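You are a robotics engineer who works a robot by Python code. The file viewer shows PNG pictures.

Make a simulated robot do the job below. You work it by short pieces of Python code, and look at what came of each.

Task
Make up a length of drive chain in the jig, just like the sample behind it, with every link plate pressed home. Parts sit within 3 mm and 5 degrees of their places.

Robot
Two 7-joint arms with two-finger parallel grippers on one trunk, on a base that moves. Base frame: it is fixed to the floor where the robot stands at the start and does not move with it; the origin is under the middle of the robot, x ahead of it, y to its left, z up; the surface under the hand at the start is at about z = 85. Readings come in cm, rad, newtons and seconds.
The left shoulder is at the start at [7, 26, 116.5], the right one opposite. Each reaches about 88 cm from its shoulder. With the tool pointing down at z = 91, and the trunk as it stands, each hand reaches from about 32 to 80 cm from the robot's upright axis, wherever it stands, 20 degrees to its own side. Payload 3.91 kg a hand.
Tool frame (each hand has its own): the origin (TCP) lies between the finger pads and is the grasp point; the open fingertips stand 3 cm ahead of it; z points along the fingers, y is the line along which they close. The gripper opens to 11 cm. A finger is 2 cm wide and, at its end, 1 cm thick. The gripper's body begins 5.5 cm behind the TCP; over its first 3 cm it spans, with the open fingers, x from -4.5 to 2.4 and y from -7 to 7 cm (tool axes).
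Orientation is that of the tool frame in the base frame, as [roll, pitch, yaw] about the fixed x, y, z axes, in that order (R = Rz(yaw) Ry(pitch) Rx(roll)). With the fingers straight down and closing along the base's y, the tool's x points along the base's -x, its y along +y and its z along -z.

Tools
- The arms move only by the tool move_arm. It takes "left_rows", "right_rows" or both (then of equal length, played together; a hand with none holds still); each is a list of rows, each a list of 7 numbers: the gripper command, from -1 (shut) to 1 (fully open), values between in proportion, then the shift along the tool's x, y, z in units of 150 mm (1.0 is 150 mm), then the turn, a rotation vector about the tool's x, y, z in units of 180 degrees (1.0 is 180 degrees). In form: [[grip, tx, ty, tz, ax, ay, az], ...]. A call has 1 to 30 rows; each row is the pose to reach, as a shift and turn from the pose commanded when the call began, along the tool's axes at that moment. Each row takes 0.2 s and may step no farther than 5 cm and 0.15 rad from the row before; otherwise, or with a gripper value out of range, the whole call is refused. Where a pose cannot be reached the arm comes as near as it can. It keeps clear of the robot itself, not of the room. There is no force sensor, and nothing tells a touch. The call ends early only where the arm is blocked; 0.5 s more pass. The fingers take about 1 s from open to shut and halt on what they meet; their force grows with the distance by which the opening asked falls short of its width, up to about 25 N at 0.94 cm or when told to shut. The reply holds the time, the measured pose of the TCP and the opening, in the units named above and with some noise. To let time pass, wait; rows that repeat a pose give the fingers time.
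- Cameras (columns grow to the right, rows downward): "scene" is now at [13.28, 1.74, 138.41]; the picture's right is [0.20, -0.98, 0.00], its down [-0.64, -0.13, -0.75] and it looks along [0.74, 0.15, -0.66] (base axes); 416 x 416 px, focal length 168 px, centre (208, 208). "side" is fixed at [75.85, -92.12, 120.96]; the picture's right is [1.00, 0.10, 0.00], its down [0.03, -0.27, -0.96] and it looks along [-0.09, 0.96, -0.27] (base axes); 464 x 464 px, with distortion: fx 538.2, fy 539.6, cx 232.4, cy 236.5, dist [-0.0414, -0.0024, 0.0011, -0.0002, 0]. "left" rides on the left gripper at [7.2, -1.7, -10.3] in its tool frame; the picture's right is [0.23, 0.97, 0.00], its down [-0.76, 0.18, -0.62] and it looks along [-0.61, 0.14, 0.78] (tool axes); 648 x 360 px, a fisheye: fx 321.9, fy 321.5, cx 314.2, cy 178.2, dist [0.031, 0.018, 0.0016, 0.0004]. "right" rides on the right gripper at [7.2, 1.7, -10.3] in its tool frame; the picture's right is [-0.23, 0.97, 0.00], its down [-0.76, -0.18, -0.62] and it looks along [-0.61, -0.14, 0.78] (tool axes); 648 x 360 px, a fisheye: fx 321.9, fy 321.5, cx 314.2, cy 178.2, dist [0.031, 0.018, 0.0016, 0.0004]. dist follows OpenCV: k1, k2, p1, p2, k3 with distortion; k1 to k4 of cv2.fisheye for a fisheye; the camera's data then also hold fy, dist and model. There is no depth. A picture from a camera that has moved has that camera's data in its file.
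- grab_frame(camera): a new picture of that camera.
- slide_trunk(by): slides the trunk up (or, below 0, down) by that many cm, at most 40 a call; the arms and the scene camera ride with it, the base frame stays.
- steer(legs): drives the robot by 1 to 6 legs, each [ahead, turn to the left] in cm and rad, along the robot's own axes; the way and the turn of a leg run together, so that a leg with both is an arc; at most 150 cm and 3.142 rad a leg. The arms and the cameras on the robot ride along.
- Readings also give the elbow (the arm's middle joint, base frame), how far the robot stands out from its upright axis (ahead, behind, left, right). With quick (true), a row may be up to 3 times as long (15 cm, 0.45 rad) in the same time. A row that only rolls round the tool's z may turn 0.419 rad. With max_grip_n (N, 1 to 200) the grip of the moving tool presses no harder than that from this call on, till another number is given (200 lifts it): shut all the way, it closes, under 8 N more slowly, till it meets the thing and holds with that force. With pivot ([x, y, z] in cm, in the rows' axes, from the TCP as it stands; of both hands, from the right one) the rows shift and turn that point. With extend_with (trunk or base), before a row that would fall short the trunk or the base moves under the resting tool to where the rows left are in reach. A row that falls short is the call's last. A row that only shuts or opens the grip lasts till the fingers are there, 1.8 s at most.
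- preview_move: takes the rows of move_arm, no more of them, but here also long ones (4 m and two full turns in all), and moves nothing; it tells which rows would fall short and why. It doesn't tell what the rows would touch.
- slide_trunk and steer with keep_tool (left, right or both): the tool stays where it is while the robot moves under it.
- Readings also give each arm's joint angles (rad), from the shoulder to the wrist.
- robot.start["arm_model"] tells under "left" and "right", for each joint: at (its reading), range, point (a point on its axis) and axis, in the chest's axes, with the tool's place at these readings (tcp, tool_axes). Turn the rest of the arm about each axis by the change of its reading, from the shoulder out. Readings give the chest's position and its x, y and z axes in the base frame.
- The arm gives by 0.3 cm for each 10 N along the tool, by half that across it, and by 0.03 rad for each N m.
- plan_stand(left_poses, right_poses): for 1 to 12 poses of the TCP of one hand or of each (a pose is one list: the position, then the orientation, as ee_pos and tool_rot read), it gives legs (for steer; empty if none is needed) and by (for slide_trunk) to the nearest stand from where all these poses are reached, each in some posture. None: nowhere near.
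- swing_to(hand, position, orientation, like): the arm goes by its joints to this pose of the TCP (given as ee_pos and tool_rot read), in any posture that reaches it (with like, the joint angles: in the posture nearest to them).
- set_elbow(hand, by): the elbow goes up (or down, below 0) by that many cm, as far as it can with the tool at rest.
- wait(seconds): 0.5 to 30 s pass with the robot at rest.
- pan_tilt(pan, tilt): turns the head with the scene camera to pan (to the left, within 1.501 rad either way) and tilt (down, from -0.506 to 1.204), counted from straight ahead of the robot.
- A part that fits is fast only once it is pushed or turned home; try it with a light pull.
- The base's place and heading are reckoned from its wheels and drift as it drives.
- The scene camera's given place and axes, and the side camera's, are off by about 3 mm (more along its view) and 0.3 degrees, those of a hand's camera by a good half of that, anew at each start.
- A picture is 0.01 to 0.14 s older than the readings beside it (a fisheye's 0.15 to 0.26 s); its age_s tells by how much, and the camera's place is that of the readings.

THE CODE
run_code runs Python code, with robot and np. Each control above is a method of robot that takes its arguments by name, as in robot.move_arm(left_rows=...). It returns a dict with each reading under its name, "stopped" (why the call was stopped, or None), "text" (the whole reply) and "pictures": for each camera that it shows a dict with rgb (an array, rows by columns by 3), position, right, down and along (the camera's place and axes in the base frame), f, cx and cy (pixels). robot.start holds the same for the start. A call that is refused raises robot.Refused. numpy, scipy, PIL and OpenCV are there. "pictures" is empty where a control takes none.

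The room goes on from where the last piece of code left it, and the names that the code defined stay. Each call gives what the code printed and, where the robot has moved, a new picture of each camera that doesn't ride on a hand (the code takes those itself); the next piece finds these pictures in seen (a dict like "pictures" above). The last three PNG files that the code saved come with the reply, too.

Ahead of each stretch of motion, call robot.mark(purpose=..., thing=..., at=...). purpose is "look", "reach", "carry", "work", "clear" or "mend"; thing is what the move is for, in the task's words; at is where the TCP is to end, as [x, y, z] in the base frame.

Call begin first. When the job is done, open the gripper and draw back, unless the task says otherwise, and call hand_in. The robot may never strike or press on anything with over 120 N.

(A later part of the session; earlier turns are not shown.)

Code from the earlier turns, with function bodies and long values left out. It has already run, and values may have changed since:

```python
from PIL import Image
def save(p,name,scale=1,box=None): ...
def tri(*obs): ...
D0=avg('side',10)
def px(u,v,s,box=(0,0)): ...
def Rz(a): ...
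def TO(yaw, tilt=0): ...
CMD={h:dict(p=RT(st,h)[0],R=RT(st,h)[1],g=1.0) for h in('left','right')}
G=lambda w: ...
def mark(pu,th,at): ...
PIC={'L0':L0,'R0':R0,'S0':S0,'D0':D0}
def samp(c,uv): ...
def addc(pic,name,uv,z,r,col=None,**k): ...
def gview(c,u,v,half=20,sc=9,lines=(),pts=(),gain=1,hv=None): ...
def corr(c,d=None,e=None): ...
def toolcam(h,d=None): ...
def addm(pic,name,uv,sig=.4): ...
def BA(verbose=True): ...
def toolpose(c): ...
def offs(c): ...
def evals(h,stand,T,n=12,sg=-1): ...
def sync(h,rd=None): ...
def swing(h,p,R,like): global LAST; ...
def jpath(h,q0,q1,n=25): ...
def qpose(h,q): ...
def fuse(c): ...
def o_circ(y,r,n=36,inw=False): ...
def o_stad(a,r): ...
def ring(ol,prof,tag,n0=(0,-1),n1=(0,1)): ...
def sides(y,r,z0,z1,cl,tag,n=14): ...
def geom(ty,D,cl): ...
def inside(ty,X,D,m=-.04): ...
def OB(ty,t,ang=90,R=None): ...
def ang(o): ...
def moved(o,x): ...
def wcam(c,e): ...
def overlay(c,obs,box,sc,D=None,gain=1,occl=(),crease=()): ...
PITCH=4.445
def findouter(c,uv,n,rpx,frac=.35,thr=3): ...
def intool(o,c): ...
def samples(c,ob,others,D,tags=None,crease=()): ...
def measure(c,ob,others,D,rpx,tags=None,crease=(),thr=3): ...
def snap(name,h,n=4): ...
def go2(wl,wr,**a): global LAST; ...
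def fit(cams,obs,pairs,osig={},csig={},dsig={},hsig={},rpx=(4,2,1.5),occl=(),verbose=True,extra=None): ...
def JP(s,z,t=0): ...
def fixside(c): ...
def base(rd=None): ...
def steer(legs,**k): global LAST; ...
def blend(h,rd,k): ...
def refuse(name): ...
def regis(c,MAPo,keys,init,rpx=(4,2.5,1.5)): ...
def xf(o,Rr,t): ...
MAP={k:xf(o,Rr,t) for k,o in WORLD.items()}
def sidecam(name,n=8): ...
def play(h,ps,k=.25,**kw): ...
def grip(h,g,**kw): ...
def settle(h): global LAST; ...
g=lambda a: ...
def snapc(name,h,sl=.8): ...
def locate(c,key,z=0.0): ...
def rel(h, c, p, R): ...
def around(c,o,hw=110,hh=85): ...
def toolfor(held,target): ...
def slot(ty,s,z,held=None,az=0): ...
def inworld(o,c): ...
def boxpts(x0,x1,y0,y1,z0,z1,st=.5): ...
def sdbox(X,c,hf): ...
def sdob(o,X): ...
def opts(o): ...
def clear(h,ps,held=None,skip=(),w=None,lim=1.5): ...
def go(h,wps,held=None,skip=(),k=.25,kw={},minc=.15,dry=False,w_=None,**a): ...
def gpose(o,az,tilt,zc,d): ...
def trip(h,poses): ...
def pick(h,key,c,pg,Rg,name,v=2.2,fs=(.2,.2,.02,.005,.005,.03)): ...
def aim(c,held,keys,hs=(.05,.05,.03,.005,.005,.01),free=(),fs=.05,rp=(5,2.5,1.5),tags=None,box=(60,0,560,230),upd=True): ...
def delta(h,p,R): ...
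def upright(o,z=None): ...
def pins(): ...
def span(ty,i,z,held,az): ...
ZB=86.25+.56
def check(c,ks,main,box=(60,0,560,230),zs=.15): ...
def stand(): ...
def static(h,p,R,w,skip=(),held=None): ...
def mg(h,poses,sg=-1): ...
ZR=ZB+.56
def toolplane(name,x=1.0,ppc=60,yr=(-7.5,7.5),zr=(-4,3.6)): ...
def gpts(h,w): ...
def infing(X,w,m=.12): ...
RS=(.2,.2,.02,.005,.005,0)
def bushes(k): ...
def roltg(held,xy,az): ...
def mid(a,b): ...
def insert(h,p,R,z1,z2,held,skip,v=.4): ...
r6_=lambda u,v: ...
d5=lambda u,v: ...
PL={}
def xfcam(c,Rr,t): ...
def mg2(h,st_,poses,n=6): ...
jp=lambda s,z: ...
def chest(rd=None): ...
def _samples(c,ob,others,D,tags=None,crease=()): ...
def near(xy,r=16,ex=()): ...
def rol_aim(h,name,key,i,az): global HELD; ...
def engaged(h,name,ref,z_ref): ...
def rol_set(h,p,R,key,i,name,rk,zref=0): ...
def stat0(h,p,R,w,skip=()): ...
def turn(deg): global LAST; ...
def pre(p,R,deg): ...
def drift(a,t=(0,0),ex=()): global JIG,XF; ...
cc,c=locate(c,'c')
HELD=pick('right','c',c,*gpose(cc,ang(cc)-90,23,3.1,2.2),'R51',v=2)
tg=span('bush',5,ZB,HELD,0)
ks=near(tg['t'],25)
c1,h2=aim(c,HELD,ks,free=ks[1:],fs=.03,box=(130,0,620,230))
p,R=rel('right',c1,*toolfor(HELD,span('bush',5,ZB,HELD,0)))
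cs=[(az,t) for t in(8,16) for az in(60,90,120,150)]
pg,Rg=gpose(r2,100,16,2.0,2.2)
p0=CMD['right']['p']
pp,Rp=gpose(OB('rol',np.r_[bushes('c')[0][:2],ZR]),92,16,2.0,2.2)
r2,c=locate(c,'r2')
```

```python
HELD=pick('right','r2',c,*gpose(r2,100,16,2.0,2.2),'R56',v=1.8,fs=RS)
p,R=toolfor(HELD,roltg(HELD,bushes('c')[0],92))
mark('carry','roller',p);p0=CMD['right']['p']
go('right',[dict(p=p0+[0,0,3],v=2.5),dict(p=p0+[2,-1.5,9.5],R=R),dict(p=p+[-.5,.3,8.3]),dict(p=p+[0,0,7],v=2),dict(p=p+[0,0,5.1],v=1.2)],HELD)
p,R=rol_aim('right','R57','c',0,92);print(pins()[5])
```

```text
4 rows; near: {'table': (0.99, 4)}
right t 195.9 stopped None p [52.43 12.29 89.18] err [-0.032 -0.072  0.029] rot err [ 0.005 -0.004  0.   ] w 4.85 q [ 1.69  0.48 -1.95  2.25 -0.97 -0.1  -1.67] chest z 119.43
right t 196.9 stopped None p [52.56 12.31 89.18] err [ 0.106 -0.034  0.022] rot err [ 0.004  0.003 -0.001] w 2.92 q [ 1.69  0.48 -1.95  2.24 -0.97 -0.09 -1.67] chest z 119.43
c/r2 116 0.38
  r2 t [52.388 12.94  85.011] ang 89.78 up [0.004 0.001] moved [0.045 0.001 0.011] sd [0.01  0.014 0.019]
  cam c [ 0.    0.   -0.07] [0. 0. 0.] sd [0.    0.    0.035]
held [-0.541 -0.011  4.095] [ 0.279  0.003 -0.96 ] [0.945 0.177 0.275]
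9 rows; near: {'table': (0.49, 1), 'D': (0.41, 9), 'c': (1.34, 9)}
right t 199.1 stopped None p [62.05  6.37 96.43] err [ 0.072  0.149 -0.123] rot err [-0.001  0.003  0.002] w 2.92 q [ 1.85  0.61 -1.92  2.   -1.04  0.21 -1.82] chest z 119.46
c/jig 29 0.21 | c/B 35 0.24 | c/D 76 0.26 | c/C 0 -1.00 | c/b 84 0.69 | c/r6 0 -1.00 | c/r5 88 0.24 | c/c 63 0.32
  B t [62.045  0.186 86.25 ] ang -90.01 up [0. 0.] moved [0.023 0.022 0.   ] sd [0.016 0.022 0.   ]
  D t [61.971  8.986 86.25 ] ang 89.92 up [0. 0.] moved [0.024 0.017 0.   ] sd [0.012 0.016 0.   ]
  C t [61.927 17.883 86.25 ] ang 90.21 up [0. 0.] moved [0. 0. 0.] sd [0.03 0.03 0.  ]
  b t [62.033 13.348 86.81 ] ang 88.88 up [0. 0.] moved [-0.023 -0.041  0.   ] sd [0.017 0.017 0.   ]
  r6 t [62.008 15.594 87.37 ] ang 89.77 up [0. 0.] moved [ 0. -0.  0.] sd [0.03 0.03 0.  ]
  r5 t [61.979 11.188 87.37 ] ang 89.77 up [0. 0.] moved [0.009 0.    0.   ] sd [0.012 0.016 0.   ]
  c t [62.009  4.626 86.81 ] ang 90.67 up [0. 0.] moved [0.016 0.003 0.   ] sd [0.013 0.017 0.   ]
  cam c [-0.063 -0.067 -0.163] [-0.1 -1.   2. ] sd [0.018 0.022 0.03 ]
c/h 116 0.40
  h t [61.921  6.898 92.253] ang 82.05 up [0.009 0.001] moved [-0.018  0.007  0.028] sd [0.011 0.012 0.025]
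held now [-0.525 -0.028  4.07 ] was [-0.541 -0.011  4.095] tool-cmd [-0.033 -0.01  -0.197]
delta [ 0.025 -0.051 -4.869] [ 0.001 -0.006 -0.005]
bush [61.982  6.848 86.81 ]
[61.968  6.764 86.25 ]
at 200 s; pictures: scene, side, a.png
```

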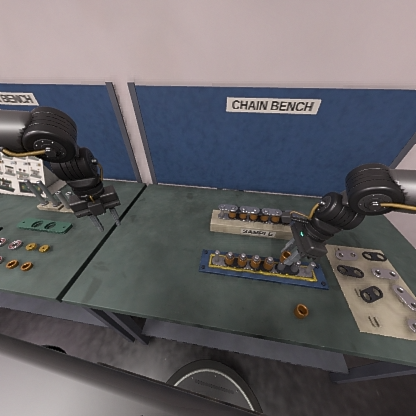

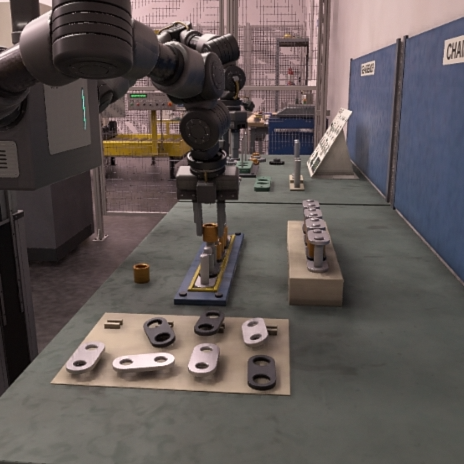

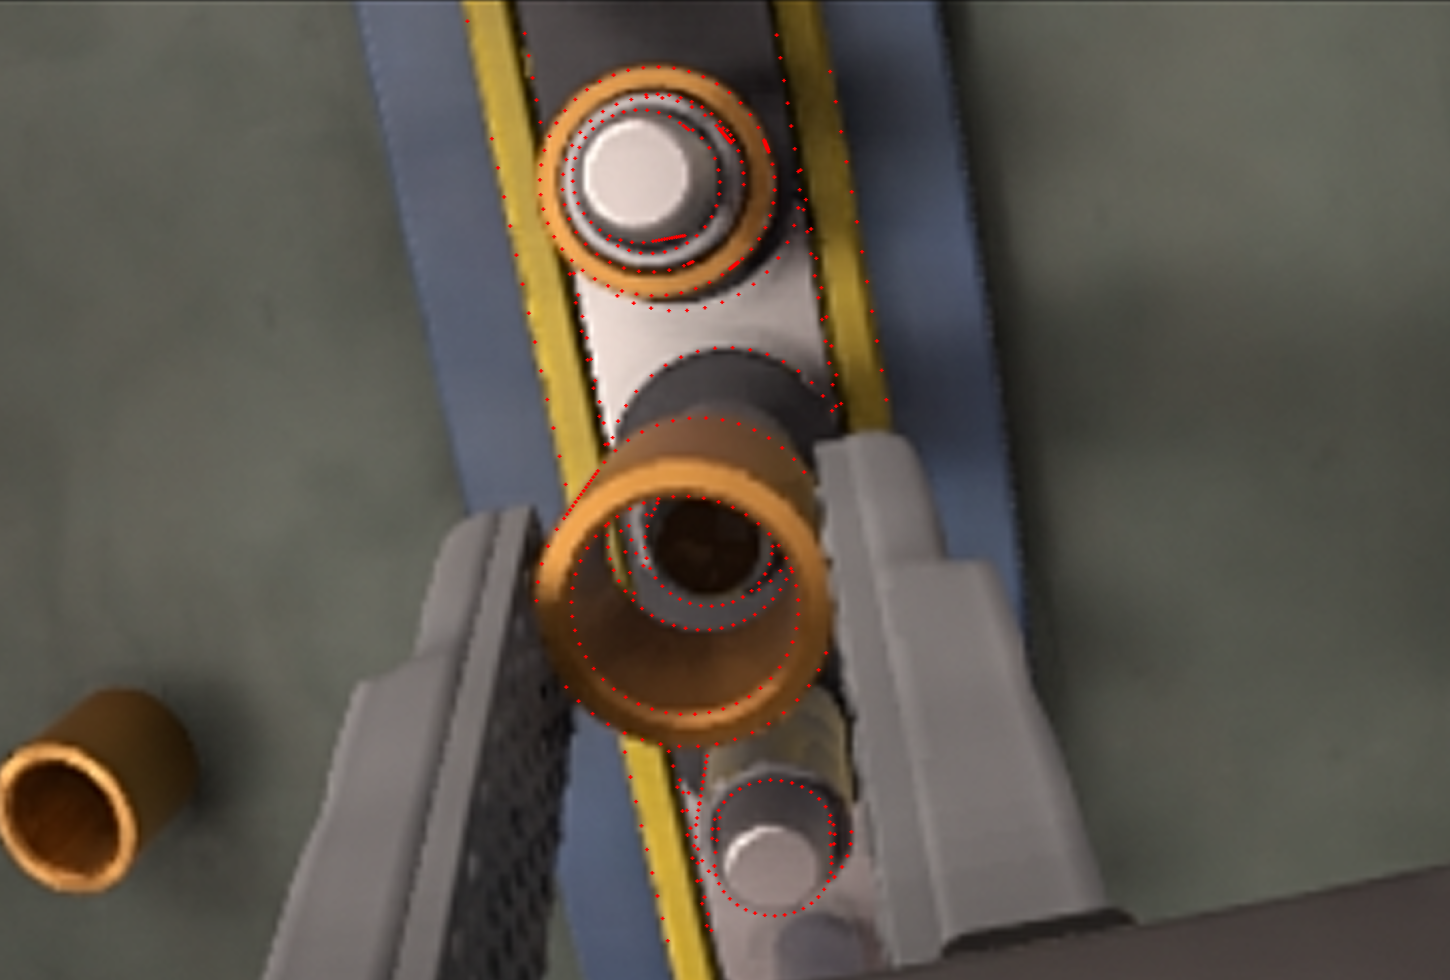

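```python
rol_set('right',p+[0,-.015,-.05],R,'c',0,'R58','r2',-.19)
r3=MAP['r3'];pg,Rg=gpose(r3,125,16,2.0,2.2);p0=CMD['right']['p']
pp,Rp=gpose(OB('rol',np.r_[bushes('c')[1][:2],ZR]),100,16,2.0,2.2)
print(trip('right',[(p0+[0,0,5],CMD['right']['R']),(pg+[2,0,8],Rg),(pg,Rg),(pg+[0,0,8],Rg),(pp+[0,0,7],Rp),(pp,Rp)]),static('right',pp,Rp,3.9),static('right',pg,Rg,4.8,('r3',)))
mark('reach','roller',pg)
go('right',[dict(p=p0+[0,0,4.8],v=2.5),dict(p=pg+[4,1,7.5],R=Rg,g=G(4.8)),dict(p=pg+[0,0,4],v=2.5)])
settle('right');c=snapc('R59','right',0);r3,c=locate(c,'r3');save(overlay(c,[r3],around(c,r3,160,100),3),'c.png')
```

```text
6 rows; near: {'r5': (1.45, 6)}
right t 201.3 stopped None p [61.95  6.06 94.56] err [-0.082 -0.155 -0.076] rot err [-0.001  0.    -0.002] w 2.92 q [ 1.82  0.62 -1.93  2.   -1.02  0.16 -1.83] chest z 119.46
c/jig 26 0.12 | c/B 14 0.32 | c/D 89 0.45 | c/C 0 -1.00 | c/b 81 0.66 | c/r6 0 -1.00 | c/r5 89 0.13 | c/c 63 0.66
  cam c [-0.075 -0.029 -0.123] [-1.7 -0.1  1.9] sd [0.008 0.01  0.023]
c/h 97 0.28
  h t [61.899  6.813 90.474] ang 81.63 up [-0.006 -0.016] moved [0.023 0.069 0.046] sd [0.016 0.013 0.038]
held now [-0.455  0.006  4.057] was [-0.533 -0.019  4.082] tool-cmd [-0.145 -0.093 -0.138]
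lag 0.052107970184823105 slip 0.0860433275864009 tilt 0.018631876441549376
5 rows; near: {'r5': (1.42, 1), 'jig': (0.75, 5), 'b': (1.05, 5)}
right t 202.6 stopped None p [61.92  6.07 91.81] err [-0.112 -0.145  0.174] rot err [-0.001  0.    -0.002] w 2.92 q [ 1.77  0.61 -1.97  1.98 -0.97  0.11 -1.86] chest z 119.46
right t 203.2 stopped None p [61.93  6.09 91.8 ] err [-0.102 -0.125  0.164] rot err [-0.001  0.    -0.002] w 3.93 q [ 1.77  0.61 -1.97  1.98 -0.97  0.11 -1.86] chest z 119.46
every row is in reach ('c', 0.88) ('table', 0.96)
11 rows; near: {'D': (1.03, 3), 'c': (0.85, 2), 'r2': (0.45, 1)}
right t 205.8 stopped None p [49.35  2.49 93.09] err [-0.158  0.058 -0.025] rot err [ 0.    -0.003  0.001] w 4.79 q [ 1.84  0.75 -1.99  2.36 -1.04  0.14 -2.22] chest z 119.45
c/r3 143 0.36
  r3 t [49.266  3.07  85.   ] ang 89.78 up [0. 0.] moved [0.106 0.141 0.   ] sd [0.006 0.01  0.   ]
  cam c [ 0.     0.    -0.028] [0. 0. 0.] sd [0.    0.    0.037]
at 206 s; pictures: scene, side, a.png, b.png, c.png
```

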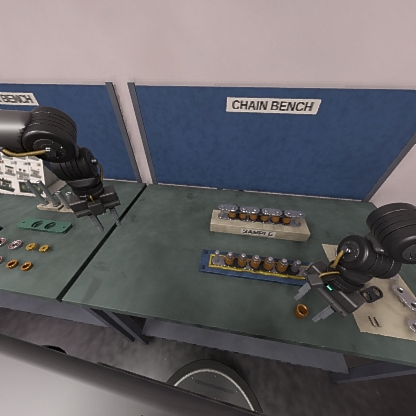

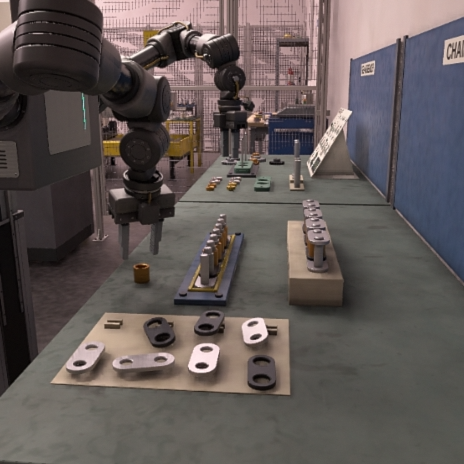

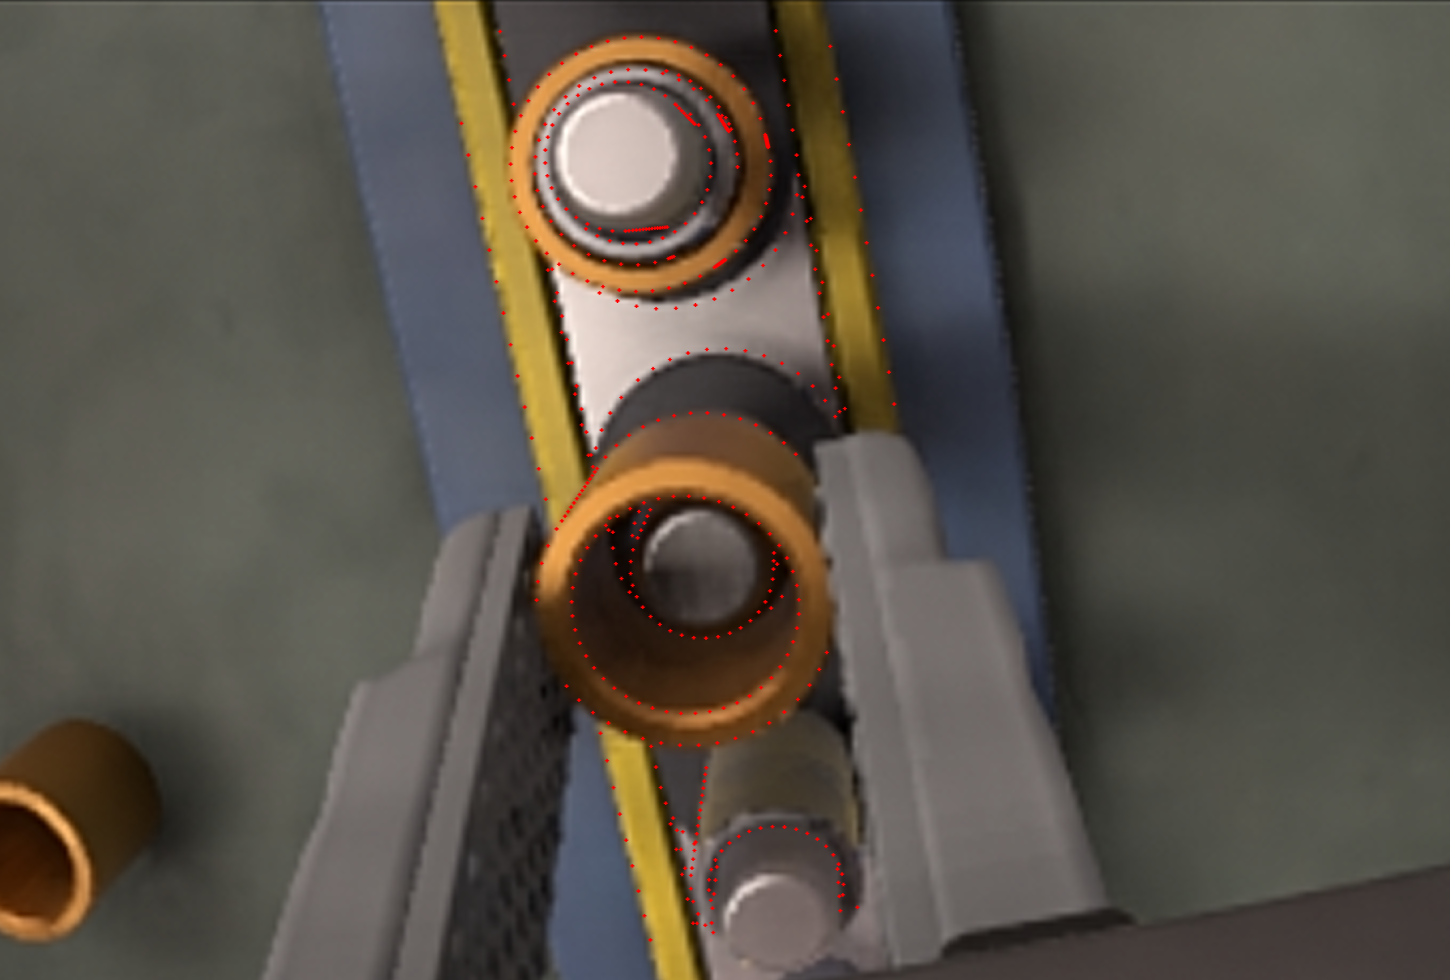

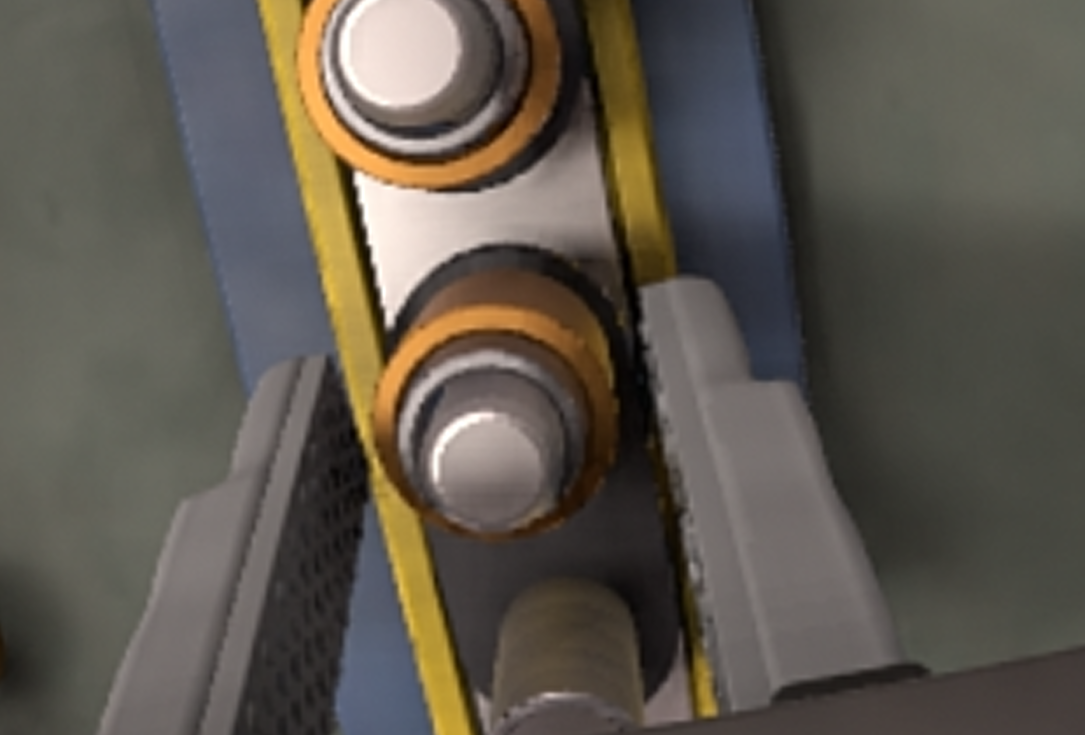

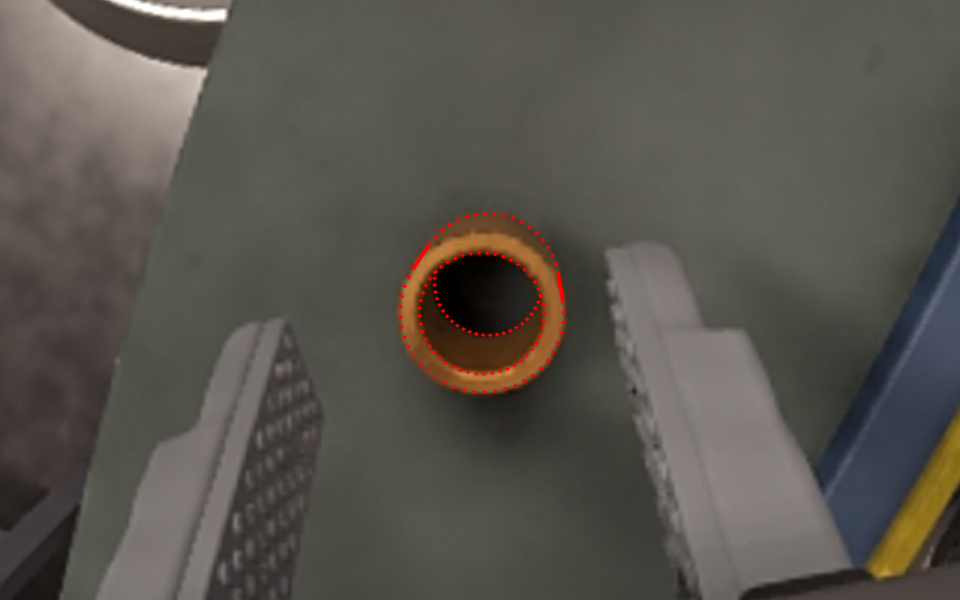

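```python
MAP['c']['t']+=[-.02,-.03,0]
HELD=pick('right','r3',c,*gpose(r3,125,16,2.0,2.2),'R60',v=1.8,fs=RS)
p,R=toolfor(HELD,roltg(HELD,bushes('c')[1],98))
mark('carry','roller',p);p0=CMD['right']['p']
go('right',[dict(p=p0+[0,0,3],v=2.5),dict(p=p0+[4,0,9.5],R=R),dict(p=p+[-.5,0,8.3]),dict(p=p+[0,0,7],v=2),dict(p=p+[0,0,5.2],v=1.2)],HELD)
p,R=rol_aim('right','R61','c',1,98);print(pins()[6])
```

```text
4 rows; near: {'table': (0.97, 4)}
right t 207.5 stopped None p [49.52  2.54 89.13] err [-0.142 -0.009  0.004] rot err [-0.001 -0.002  0.002] w 4.79 q [ 1.75  0.72 -2.04  2.31 -1.01  0.05 -2.29] chest z 119.28
right t 208.0 stopped None p [49.53  2.55 89.13] err [-0.097  0.003  0.003] rot err [-0.001 -0.001  0.001] w 2.92 q [ 1.75  0.72 -2.04  2.31 -1.01  0.05 -2.29] chest z 119.27
c/r3 119 0.32
  r3 t [49.215  3.052 85.011] ang 89.78 up [0.003 0.003] moved [-0.051 -0.019  0.011] sd [0.008 0.013 0.019]
  cam c [ 0.     0.    -0.068] [0. 0. 0.] sd [0.    0.    0.032]
held [-0.519 -0.022  4.069] [ 0.276  0.005 -0.961] [0.784 0.577 0.228]
11 rows; near: {'table': (0.48, 1), 'B': (0.52, 11), 'c': (1.44, 11)}
right t 210.5 stopped None p [62.17  1.69 96.61] err [ 0.067 -0.067 -0.015] rot err [-0.002  0.005 -0.   ] w 2.91 q [ 1.9   0.7  -1.99  1.97 -1.04  0.29 -2.04] chest z 119.29
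c/jig 24 0.18 | c/B 59 0.39 | c/D 43 0.64 | c/b 0 -1.00 | c/r5 0 -1.00 | c/c 98 0.38 | c/r2 88 0.25
  B t [62.053  0.204 86.25 ] ang -90.09 up [0. 0.] moved [0.008 0.018 0.   ] sd [0.017 0.021 0.   ]
  D t [62.031  9.006 86.25 ] ang 90.61 up [0. 0.] moved [0.06  0.019 0.   ] sd [0.019 0.018 0.   ]
  b t [62.033 13.348 86.81 ] ang 88.88 up [0. 0.] moved [-0.  0.  0.] sd [0.03 0.03 0.  ]
  r5 t [61.979 11.188 87.37 ] ang 89.77 up [0. 0.] moved [0. 0. 0.] sd [0.03 0.03 0.  ]
  c t [61.996  4.588 86.81 ] ang 90.78 up [0. 0.] moved [ 0.008 -0.008  0.   ] sd [0.012 0.017 0.   ]
  r2 t [61.939  6.813 87.37 ] ang 90.00 up [0. 0.] moved [-0.043 -0.035  0.   ] sd [0.013 0.018 0.   ]
  cam c [-0.063 -0.049 -0.115] [-2.4 -2.8  0.7] sd [0.021 0.022 0.032]
c/h 118 0.38
  h t [61.987  2.31  92.489] ang 62.80 up [0.004 0.007] moved [0.008 0.005 0.02 ] sd [0.012 0.012 0.024]
held now [-0.51  -0.014  4.052] was [-0.519 -0.022  4.069] tool-cmd [-0.059 -0.033 -0.098]
delta [ 0.034  0.038 -5.112] [ 0.005 -0.002 -0.001]
bush [62.027  2.366 86.81 ]
[62.056  2.427 86.25 ]
at 211 s; pictures: scene, side, a.png
```

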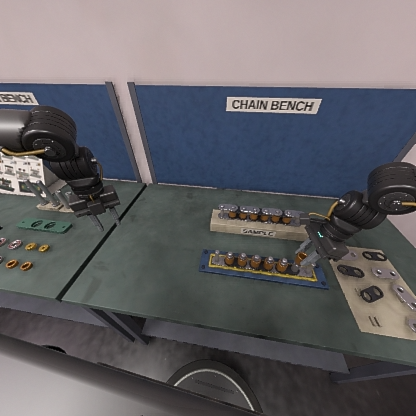

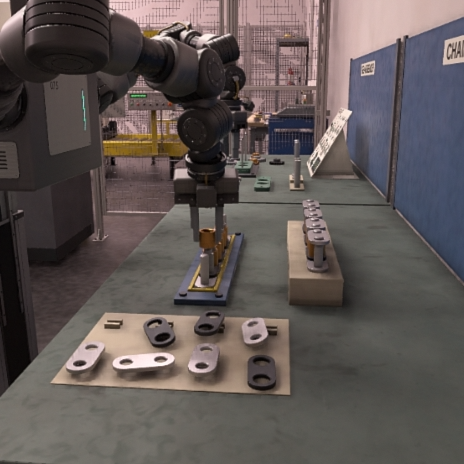

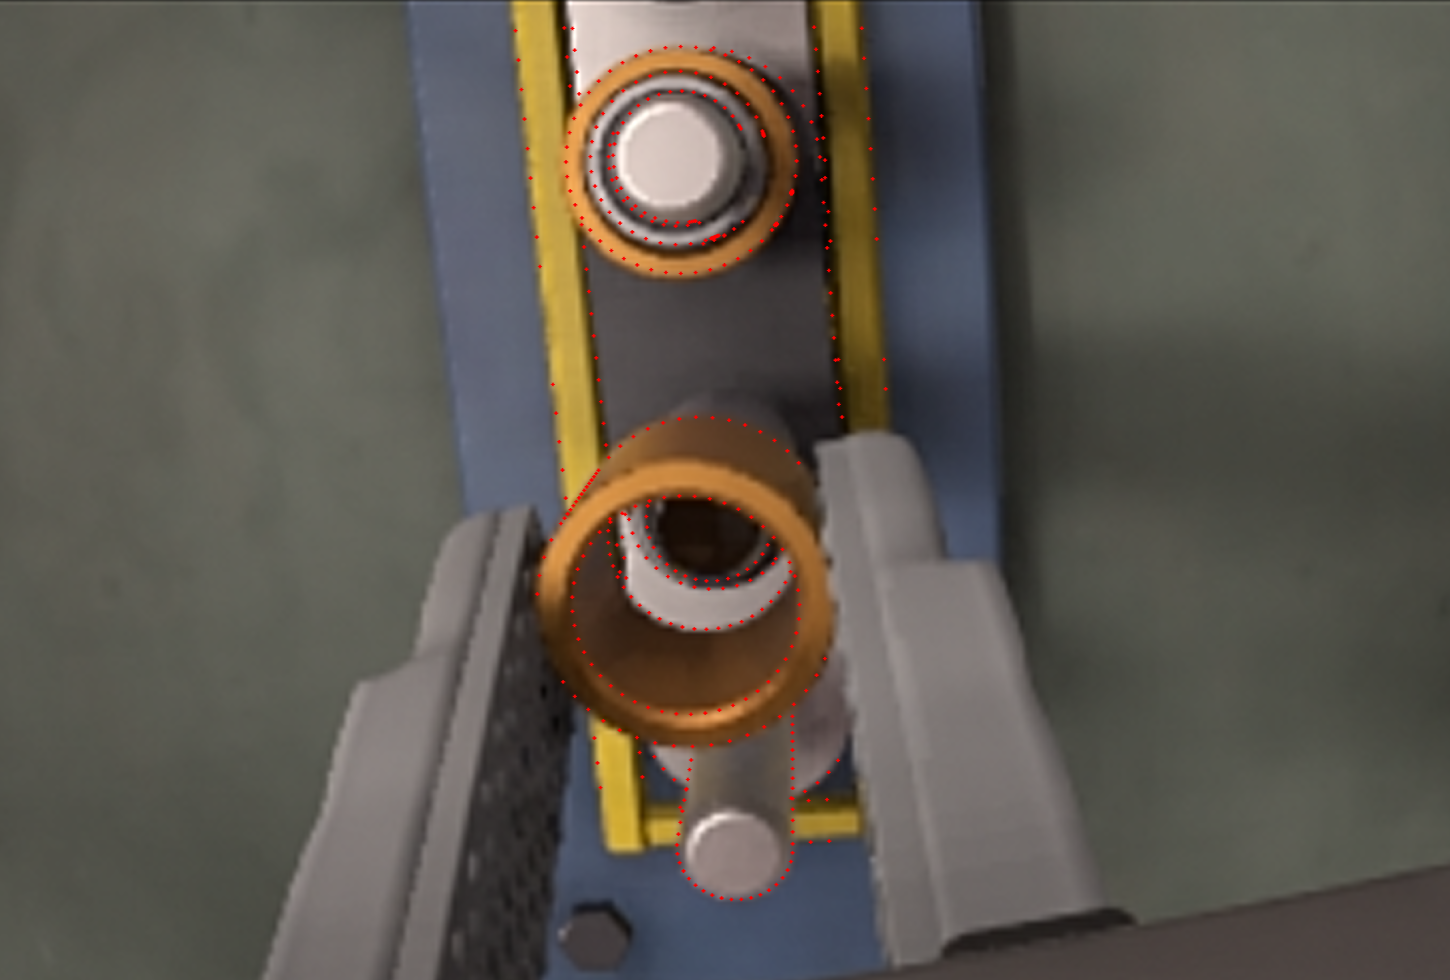

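```python
rol_set('right',p+[.02,0,-.03],R,'c',1,'R62','r3',-.1)
cD=corr(D0);cS=corr(PIC['S6'])
cL7=corr(PIC['L7']);cL7=wcam(cL7,np.r_[-.571,-.456,-.012,.0004,-.0022,0])
t1=tri((cL7,px(623,370,2)),(cD,px(303,93,6,(260,185))));print(t1)
sx,sy=t1[0][:2];dirv=np.array([np.cos(np.radians(90.58)),np.sin(np.radians(90.58))])
zt=t1[0][2];SM={}
for i in range(4):
    xy=np.array([sx,sy])-dirv*PITCH*(.5+2*i);SM['p%d'%i]=OB('pin',np.r_[xy,zt-5.9],90.58);SM['o%d'%i]=OB('op',np.r_[xy,zt-.95],90.58)
O,C,D=fit({'D':cD,'L':cL7},SM,[('L','p0'),('L','o0'),('D','p3'),('D','o3'),('D','o2'),('D','o1'),('D','o0')],{k:[.15,.15,.2,0,0,.005] for k in SM},rpx=(3,2,1.5),occl=[SM['p2'],SM['p1']],
  extra=lambda O,C,D:np.concatenate([(O['p%d'%i]['t']-O['o%d'%i]['t'])[:2]/.01 for i in range(4)]+[np.r_[(O['o%d'%i]['t']-O['o%d'%(i+1)]['t']-np.r_[dirv*2*PITCH,0])/.02,(O['p%d'%i]['t'][2]-O['p0']['t'][2])/.02] for i in range(3)]))
save(np.hstack([overlay(cD,[O['p3'],O['o3'],O['o2']],(298,222,340,280),15),overlay(cL7,[O['p0'],O['o0']],(270,125,345,222),9)[:870]]),'c.png')
```

```text
7 rows; near: {'r2': (1.49, 7)}
right t 212.8 stopped None p [62.16  1.74 94.56] err [-0.024 -0.032  0.028] rot err [ 0.004 -0.004  0.001] w 2.91 q [ 1.86  0.7  -2.    1.96 -1.01  0.24 -2.06] chest z 119.29
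c/jig 21 0.23 | c/B 65 0.34 | c/D 38 0.71 | c/b 0 -1.00 | c/r5 0 -1.00 | c/c 78 0.56 | c/r2 83 0.36
  cam c [-0.032 -0.019 -0.119] [-2.3 -2.2  0.2] sd [0.009 0.011 0.029]
c/h 99 0.35
  h t [62.111  2.429 90.474] ang 62.71 up [-0.002 -0.006] moved [0.012 0.05  0.066] sd [0.015 0.012 0.044]
held now [-0.45   0.001  4.011] was [-0.515 -0.018  4.06 ] tool-cmd [-0.019 -0.032 -0.082]
lag 0.017700721136611725 slip 0.08363688952252268 tilt 0.0033912437299612563
5 rows; near: {'r2': (1.48, 5), 'jig': (0.67, 5)}
right t 214.0 stopped None p [62.18  1.9  91.63] err [-0.004  0.128  0.098] rot err [ 0.004 -0.004  0.001] w 2.91 q [ 1.79  0.69 -2.01  1.94 -0.98  0.19 -2.08] chest z 119.3
right t 214.8 stopped None p [62.13  1.79 91.38] err [-0.054  0.018 -0.152] rot err [ 0.004 -0.004  0.001] w 3.92 q [ 1.79  0.69 -2.01  1.94 -0.98  0.19 -2.08] chest z 119.29
(array([81.308, 29.06 , 95.824]), [array([0.9, 0.4]), array([-0.4,  0.1])])
L/p0 74 0.65 | L/o0 59 0.36 | D/p3 117 0.26 | D/o3 109 0.75 | D/o2 138 0.63 | D/o1 125 0.65 | D/o0 140 0.48
  p0 t [81.321 26.887 90.136] ang 90.59 up [0. 0.] moved [-0.009  0.049  0.212] sd [0.013 0.02  0.04 ]
  o0 t [81.316 26.889 95.211] ang 90.83 up [0. 0.] moved [-0.014  0.051  0.337] sd [0.011 0.018 0.017]
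  p1 t [81.42  18.001 90.134] ang 90.58 up [0. 0.] moved [0.    0.052 0.21 ] sd [0.018 0.026 0.044]
  o1 t [81.42  18.001 95.234] ang 90.60 up [0. 0.] moved [0.    0.053 0.36 ] sd [0.015 0.024 0.016]
  p2 t [81.525  9.113 90.134] ang 90.58 up [0. 0.] moved [0.015 0.054 0.21 ] sd [0.018 0.03  0.044]
  o2 t [81.525  9.113 95.257] ang 90.55 up [0. 0.] moved [0.015 0.055 0.382] sd [0.016 0.029 0.016]
  p3 t [81.634  0.226 89.99 ] ang 90.58 up [0. 0.] moved [0.034 0.057 0.065] sd [0.015 0.035 0.024]
  o3 t [81.632  0.226 95.275] ang 90.54 up [0. 0.] moved [0.031 0.057 0.401] sd [0.016 0.034 0.019]
at 215 s; pictures: scene, side, a.png, b.png, c.png
```

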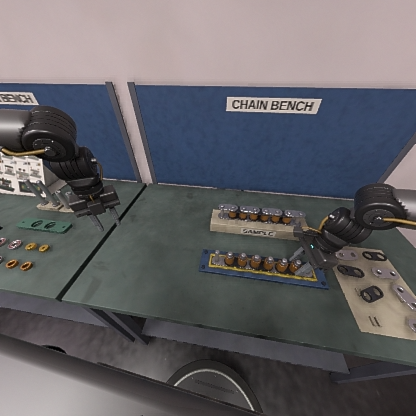

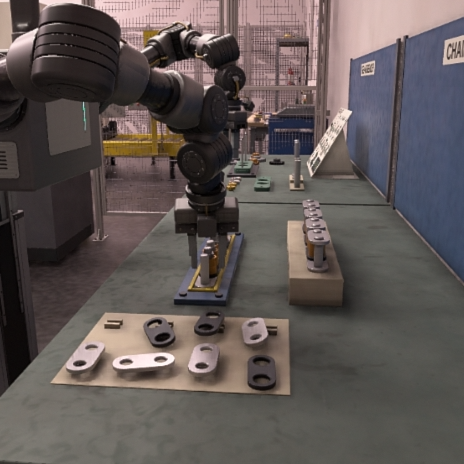

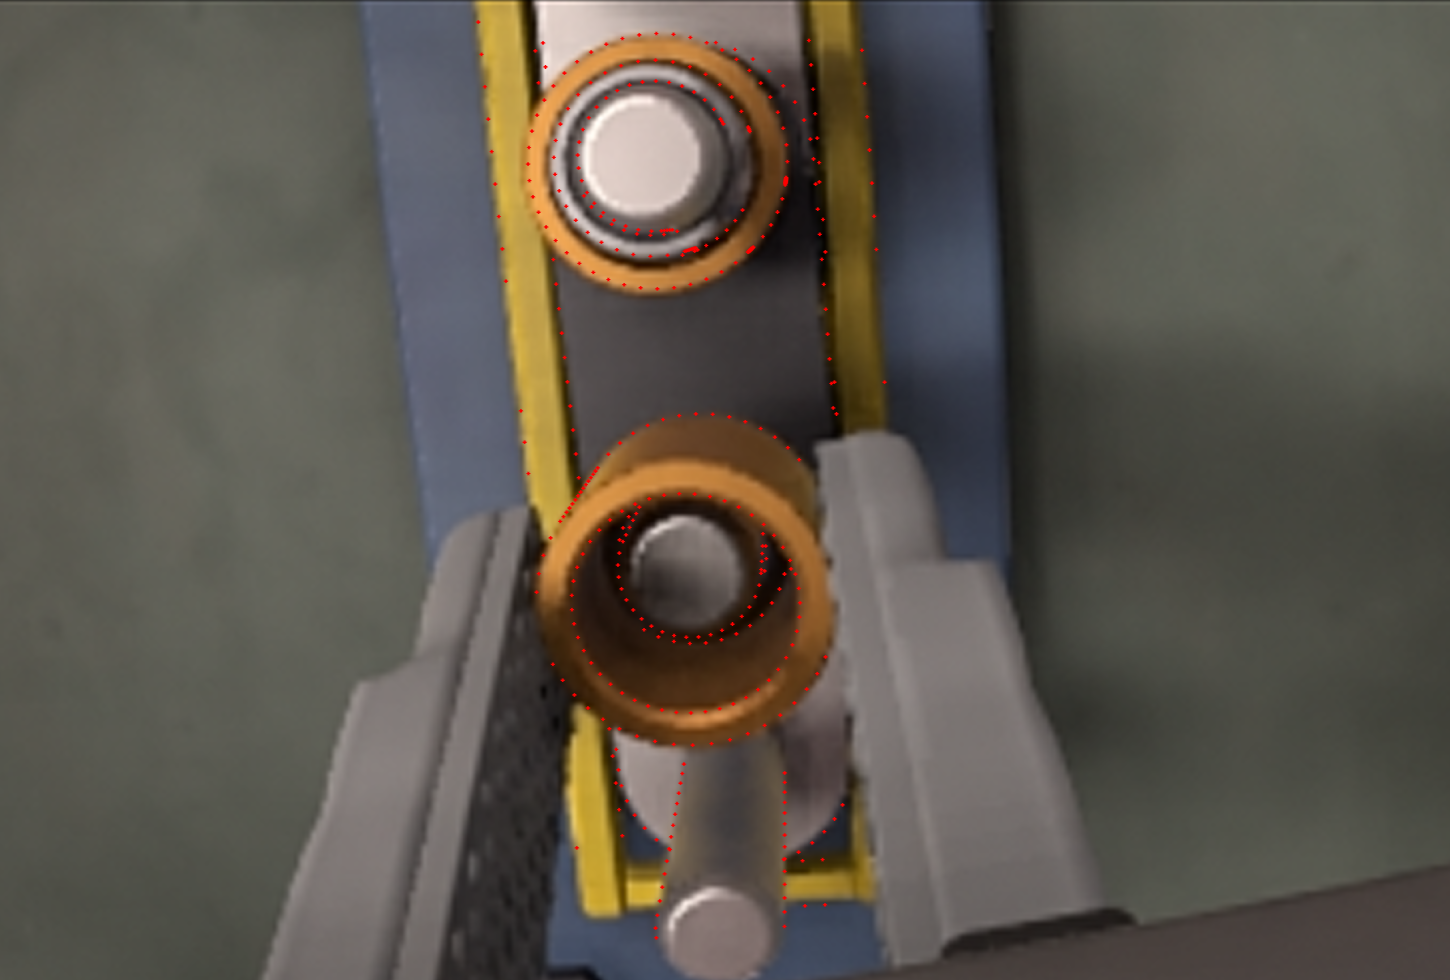

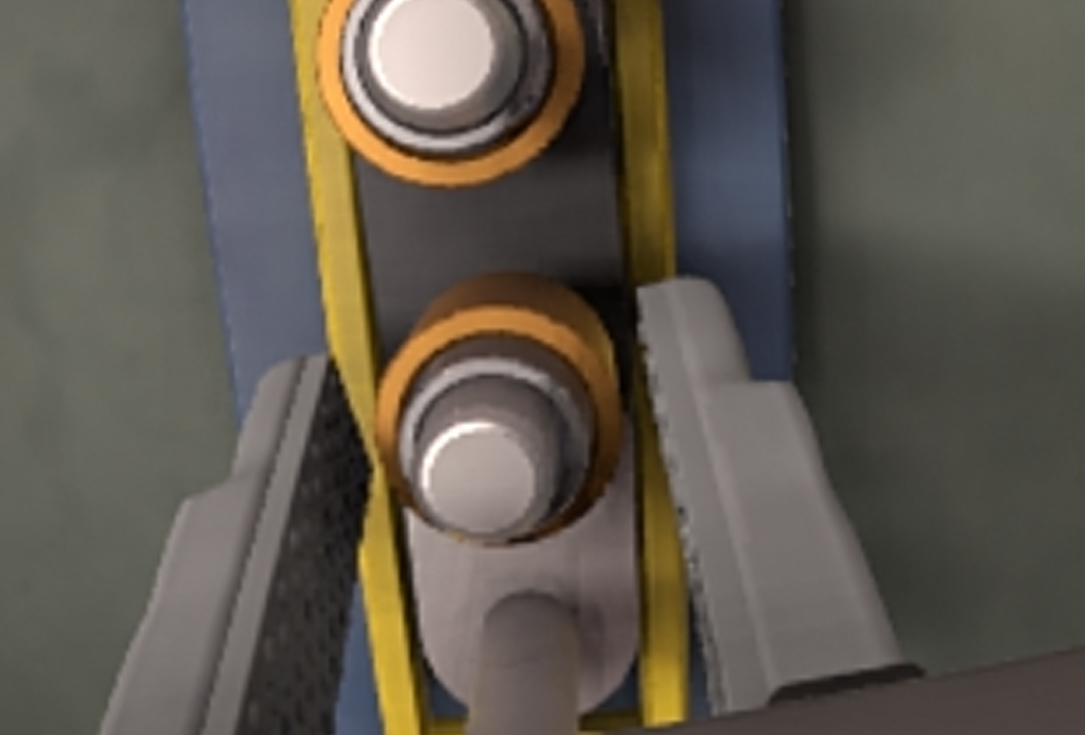

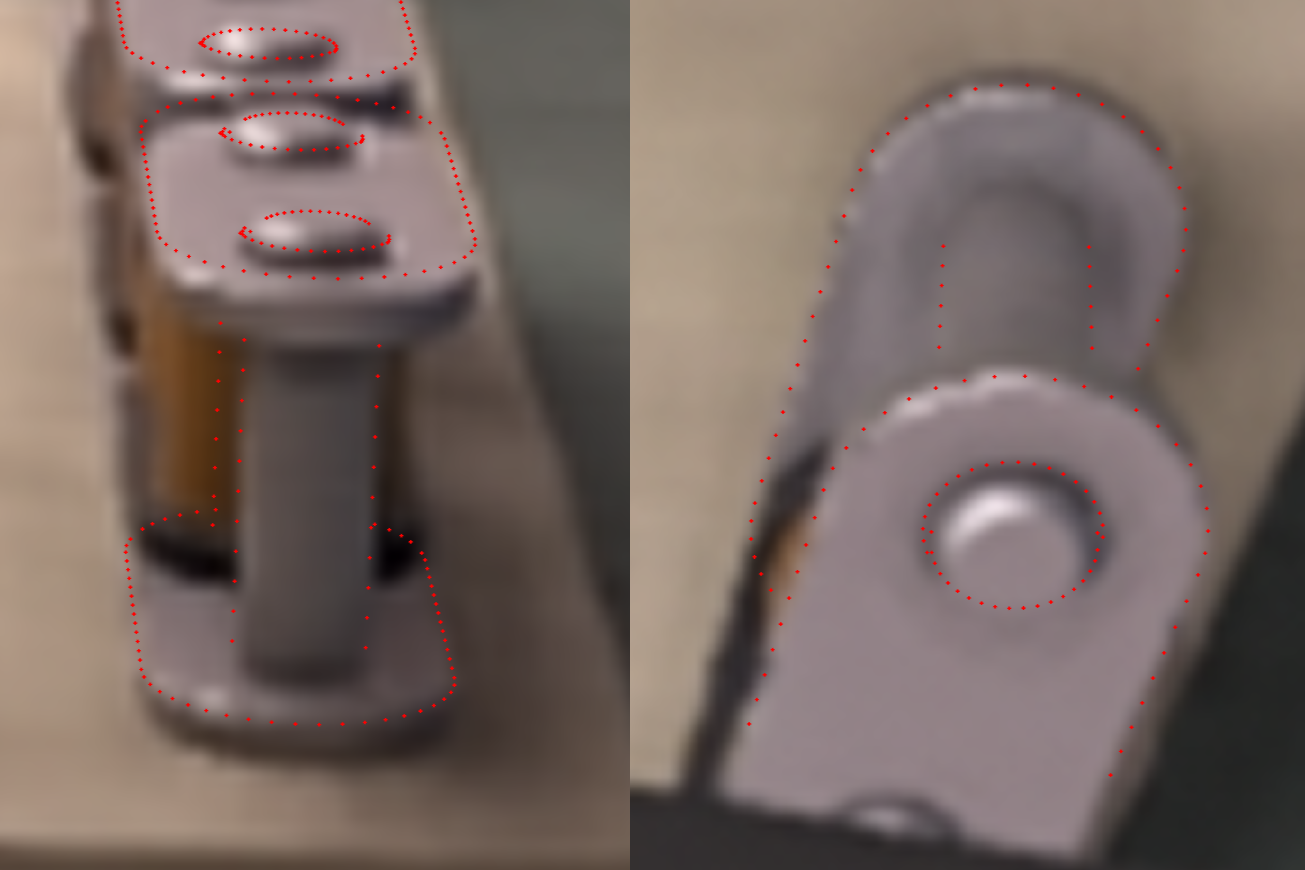

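```python
def ppose(o,az,dep=2.93,sh=0):
    y=o['R'][:,1];x=y if y@[np.cos(np.radians(az)),np.sin(np.radians(az)),0]>0 else -y;z=-o['R'][:,2];R=np.stack([x,np.cross(z,x),z],1)
    return o['t']-z*dep+x*sh,R
for k in('o1','o2','o3','i2','i3'): MAP[k]=upright(MAP[k],86.08 if k!='i3' else 85.28)
pg,Rg=ppose(MAP['i2'],90);p0=CMD['right']['p']
mark('reach','inner link plate',pg)
go('right',[dict(p=p0+[0,0,4.8],v=2.5),dict(p=pg+[-.5,4,8],R=Rg,g=G(5.2)),dict(p=pg+[0,0,5.5]),dict(p=pg+[0,0,2.5],v=1.8)])
settle('right');c=snapc('R63','right',0)
ks=['i2','i1','o4','o3','o2']
Rr,t,c1=regis(c,MAP,ks,[0,0],rpx=(6,3,2,1.5))
save(overlay(c1,[MAP[k] for k in ks+['i3','o1']],(60,0,560,240),2.9),'a.png')
```

```text
11 rows; near: {'B': (1.14, 2), 'c': (0.79, 1), 'r3': (0.4, 2)}
right t 217.4 stopped None p [ 65.04 -17.41  91.63] err [-0.029 -0.017  0.12 ] rot err [-0.    -0.001  0.001] w 5.17 q [ 1.91  0.83 -2.2   1.7  -1.17  0.18 -2.26] chest z 119.28
c/i2 178 0.25 | c/i1 85 0.36 | c/o4 130 0.28 | c/o3 13 0.37 | c/o2 0 -1.00
  cam c [ 0.035  0.03  -0.057] [-0.4 -2.4 -0.6] sd [0.009 0.009 0.011]
turn 0.0005629118071221354 shift [-0.045 -0.029  0.058]
at 218 s; pictures: scene, side, a.png
```

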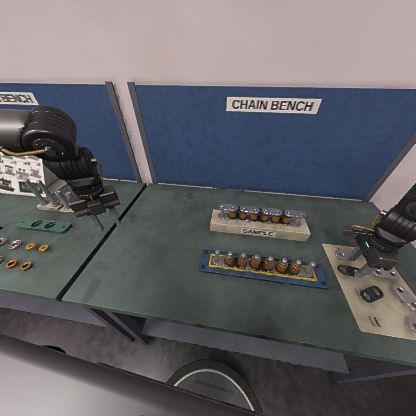

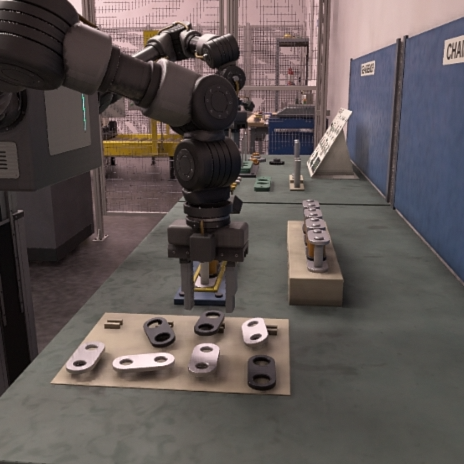

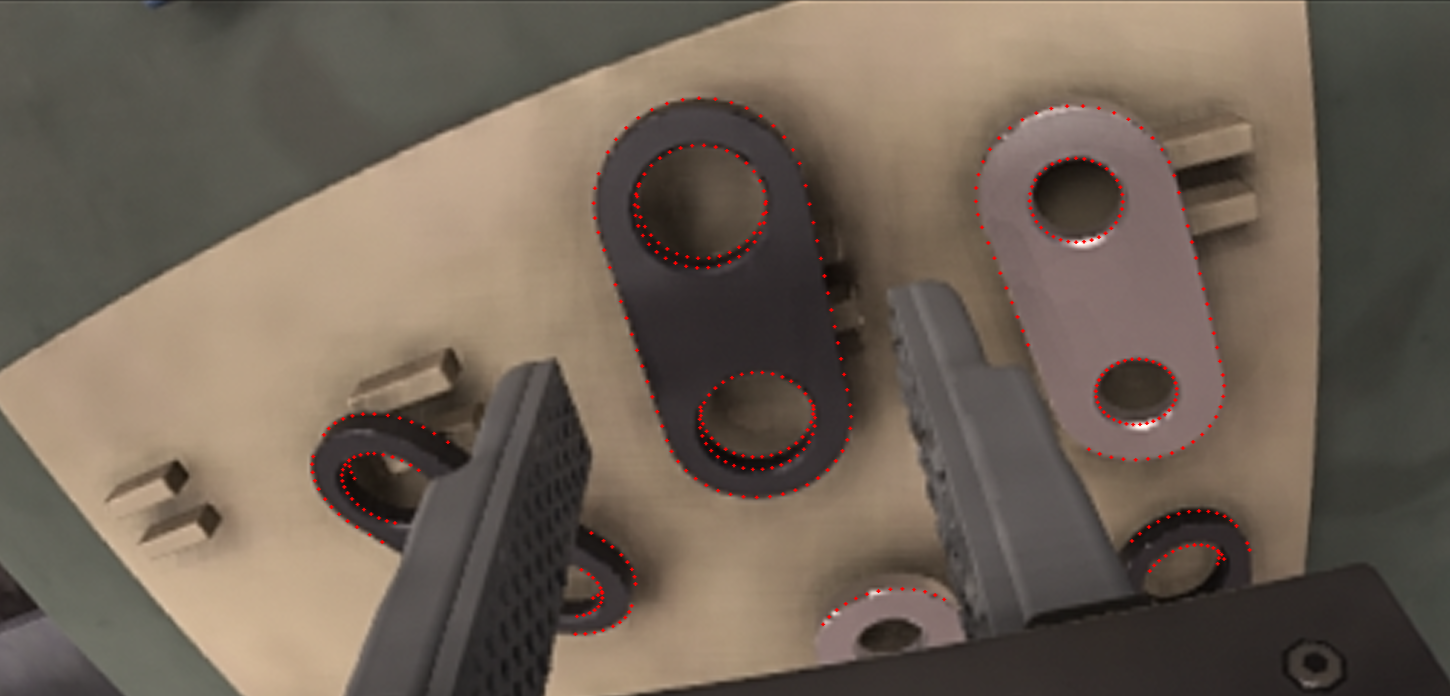

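```python
for k in PL: 
    if k in MAP: MAP[k]=xf(MAP[k],Rr,t)
def locp(c,key,s=(.2,.2,.02,.004,.004,.03)):
    O,C,D=fit({'c':c},{key:MAP[key]},[('c',key)],{key:s},{'c':[0,0,.06,0,0,0]},rpx=(4,2,1.5));MAP[key]=O[key];return O[key],C['c']
o,c=locp(c,'i2');o=MAP['i2']=upright(o,86.08)
PS=(.2,.2,.03,.01,.01,.03)
HELD=pick('right','i2',c,*ppose(o,90,3.03),'R64',v=1.2,fs=PS);Image.open('a.png').save('b.png')
def ontop(key,z,held,az=90):
    o=OB(held['ty'],np.r_[MAP[key]['t'][:2],z],ang(MAP[key]));R=toolfor(held,o)[1]
    if np.cos(np.arctan2(R[1,0],R[0,0])-np.radians(az))<0: o['R']=o['R']@Rz(180)
    return o
ZI=90.6;ZO=91.25
p,R=toolfor(HELD,ontop('a',ZI,HELD));print(p,R)
p0=CMD['right']['p'];w=[dict(p=p0+[0,0,2.5],v=2),dict(p=p0+[-1,5,9],R=R),dict(p=p+[0,-5,5.5]),dict(p=p+[0,0,4.3]),dict(p=p+[0,0,1.95],v=1.1)]
go('right',w,HELD,dry=True);print(trip('right',[(p0+[0,0,9],R),(p+[0,0,3],R),(p-[0,0,1.5],R)]))
```

```text
c/i2 178 0.18
  i2 t [ 65.017 -17.436  86.085] ang 84.10 up [0.001 0.002] moved [-0.004 -0.014  0.005] sd [0.006 0.01  0.019]
  cam c [ 0.     0.    -0.043] [0. 0. 0.] sd [0.    0.    0.029]
4 rows; near: {'table': (1.1, 4), 'o4': (1.21, 4)}
right t 219.1 stopped None p [ 65.03 -17.55  89.06] err [ 0.028 -0.073 -0.041] rot err [-0.    -0.004  0.004] w 5.17 q [ 1.85  0.83 -2.21  1.68 -1.13  0.14 -2.27] chest z 119.28
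right t 220.4 stopped None p [ 65.01 -17.57  89.05] err [ 0.001 -0.074 -0.041] rot err [-0.002  0.003 -0.001] w 3.55 q [ 1.85  0.83 -2.21  1.67 -1.13  0.15 -2.27] chest z 119.28
c/i2 155 0.16
  i2 t [ 65.026 -17.34   86.074] ang 84.33 up [ 0.002 -0.004] moved [ 0.01   0.094 -0.006] sd [0.007 0.011 0.027]
  cam c [0.    0.    0.018] [0. 0. 0.] sd [0.    0.    0.032]
held [ 0.189 -0.006  3.023] [-0.005  0.    -1.   ] [ 1.    -0.005 -0.005]
[61.968 22.128 93.623] [[-0.026  1.     0.   ]
 [ 1.     0.026 -0.005]
 [-0.005  0.    -1.   ]]
16 rows; near: {'table': (1.38, 1), 'A': (0.52, 16), 'C': (0.5, 16), 'a': (1.42, 16)}
every row is in reach
at 220 s; pictures: scene, side, a.png, b.png
```

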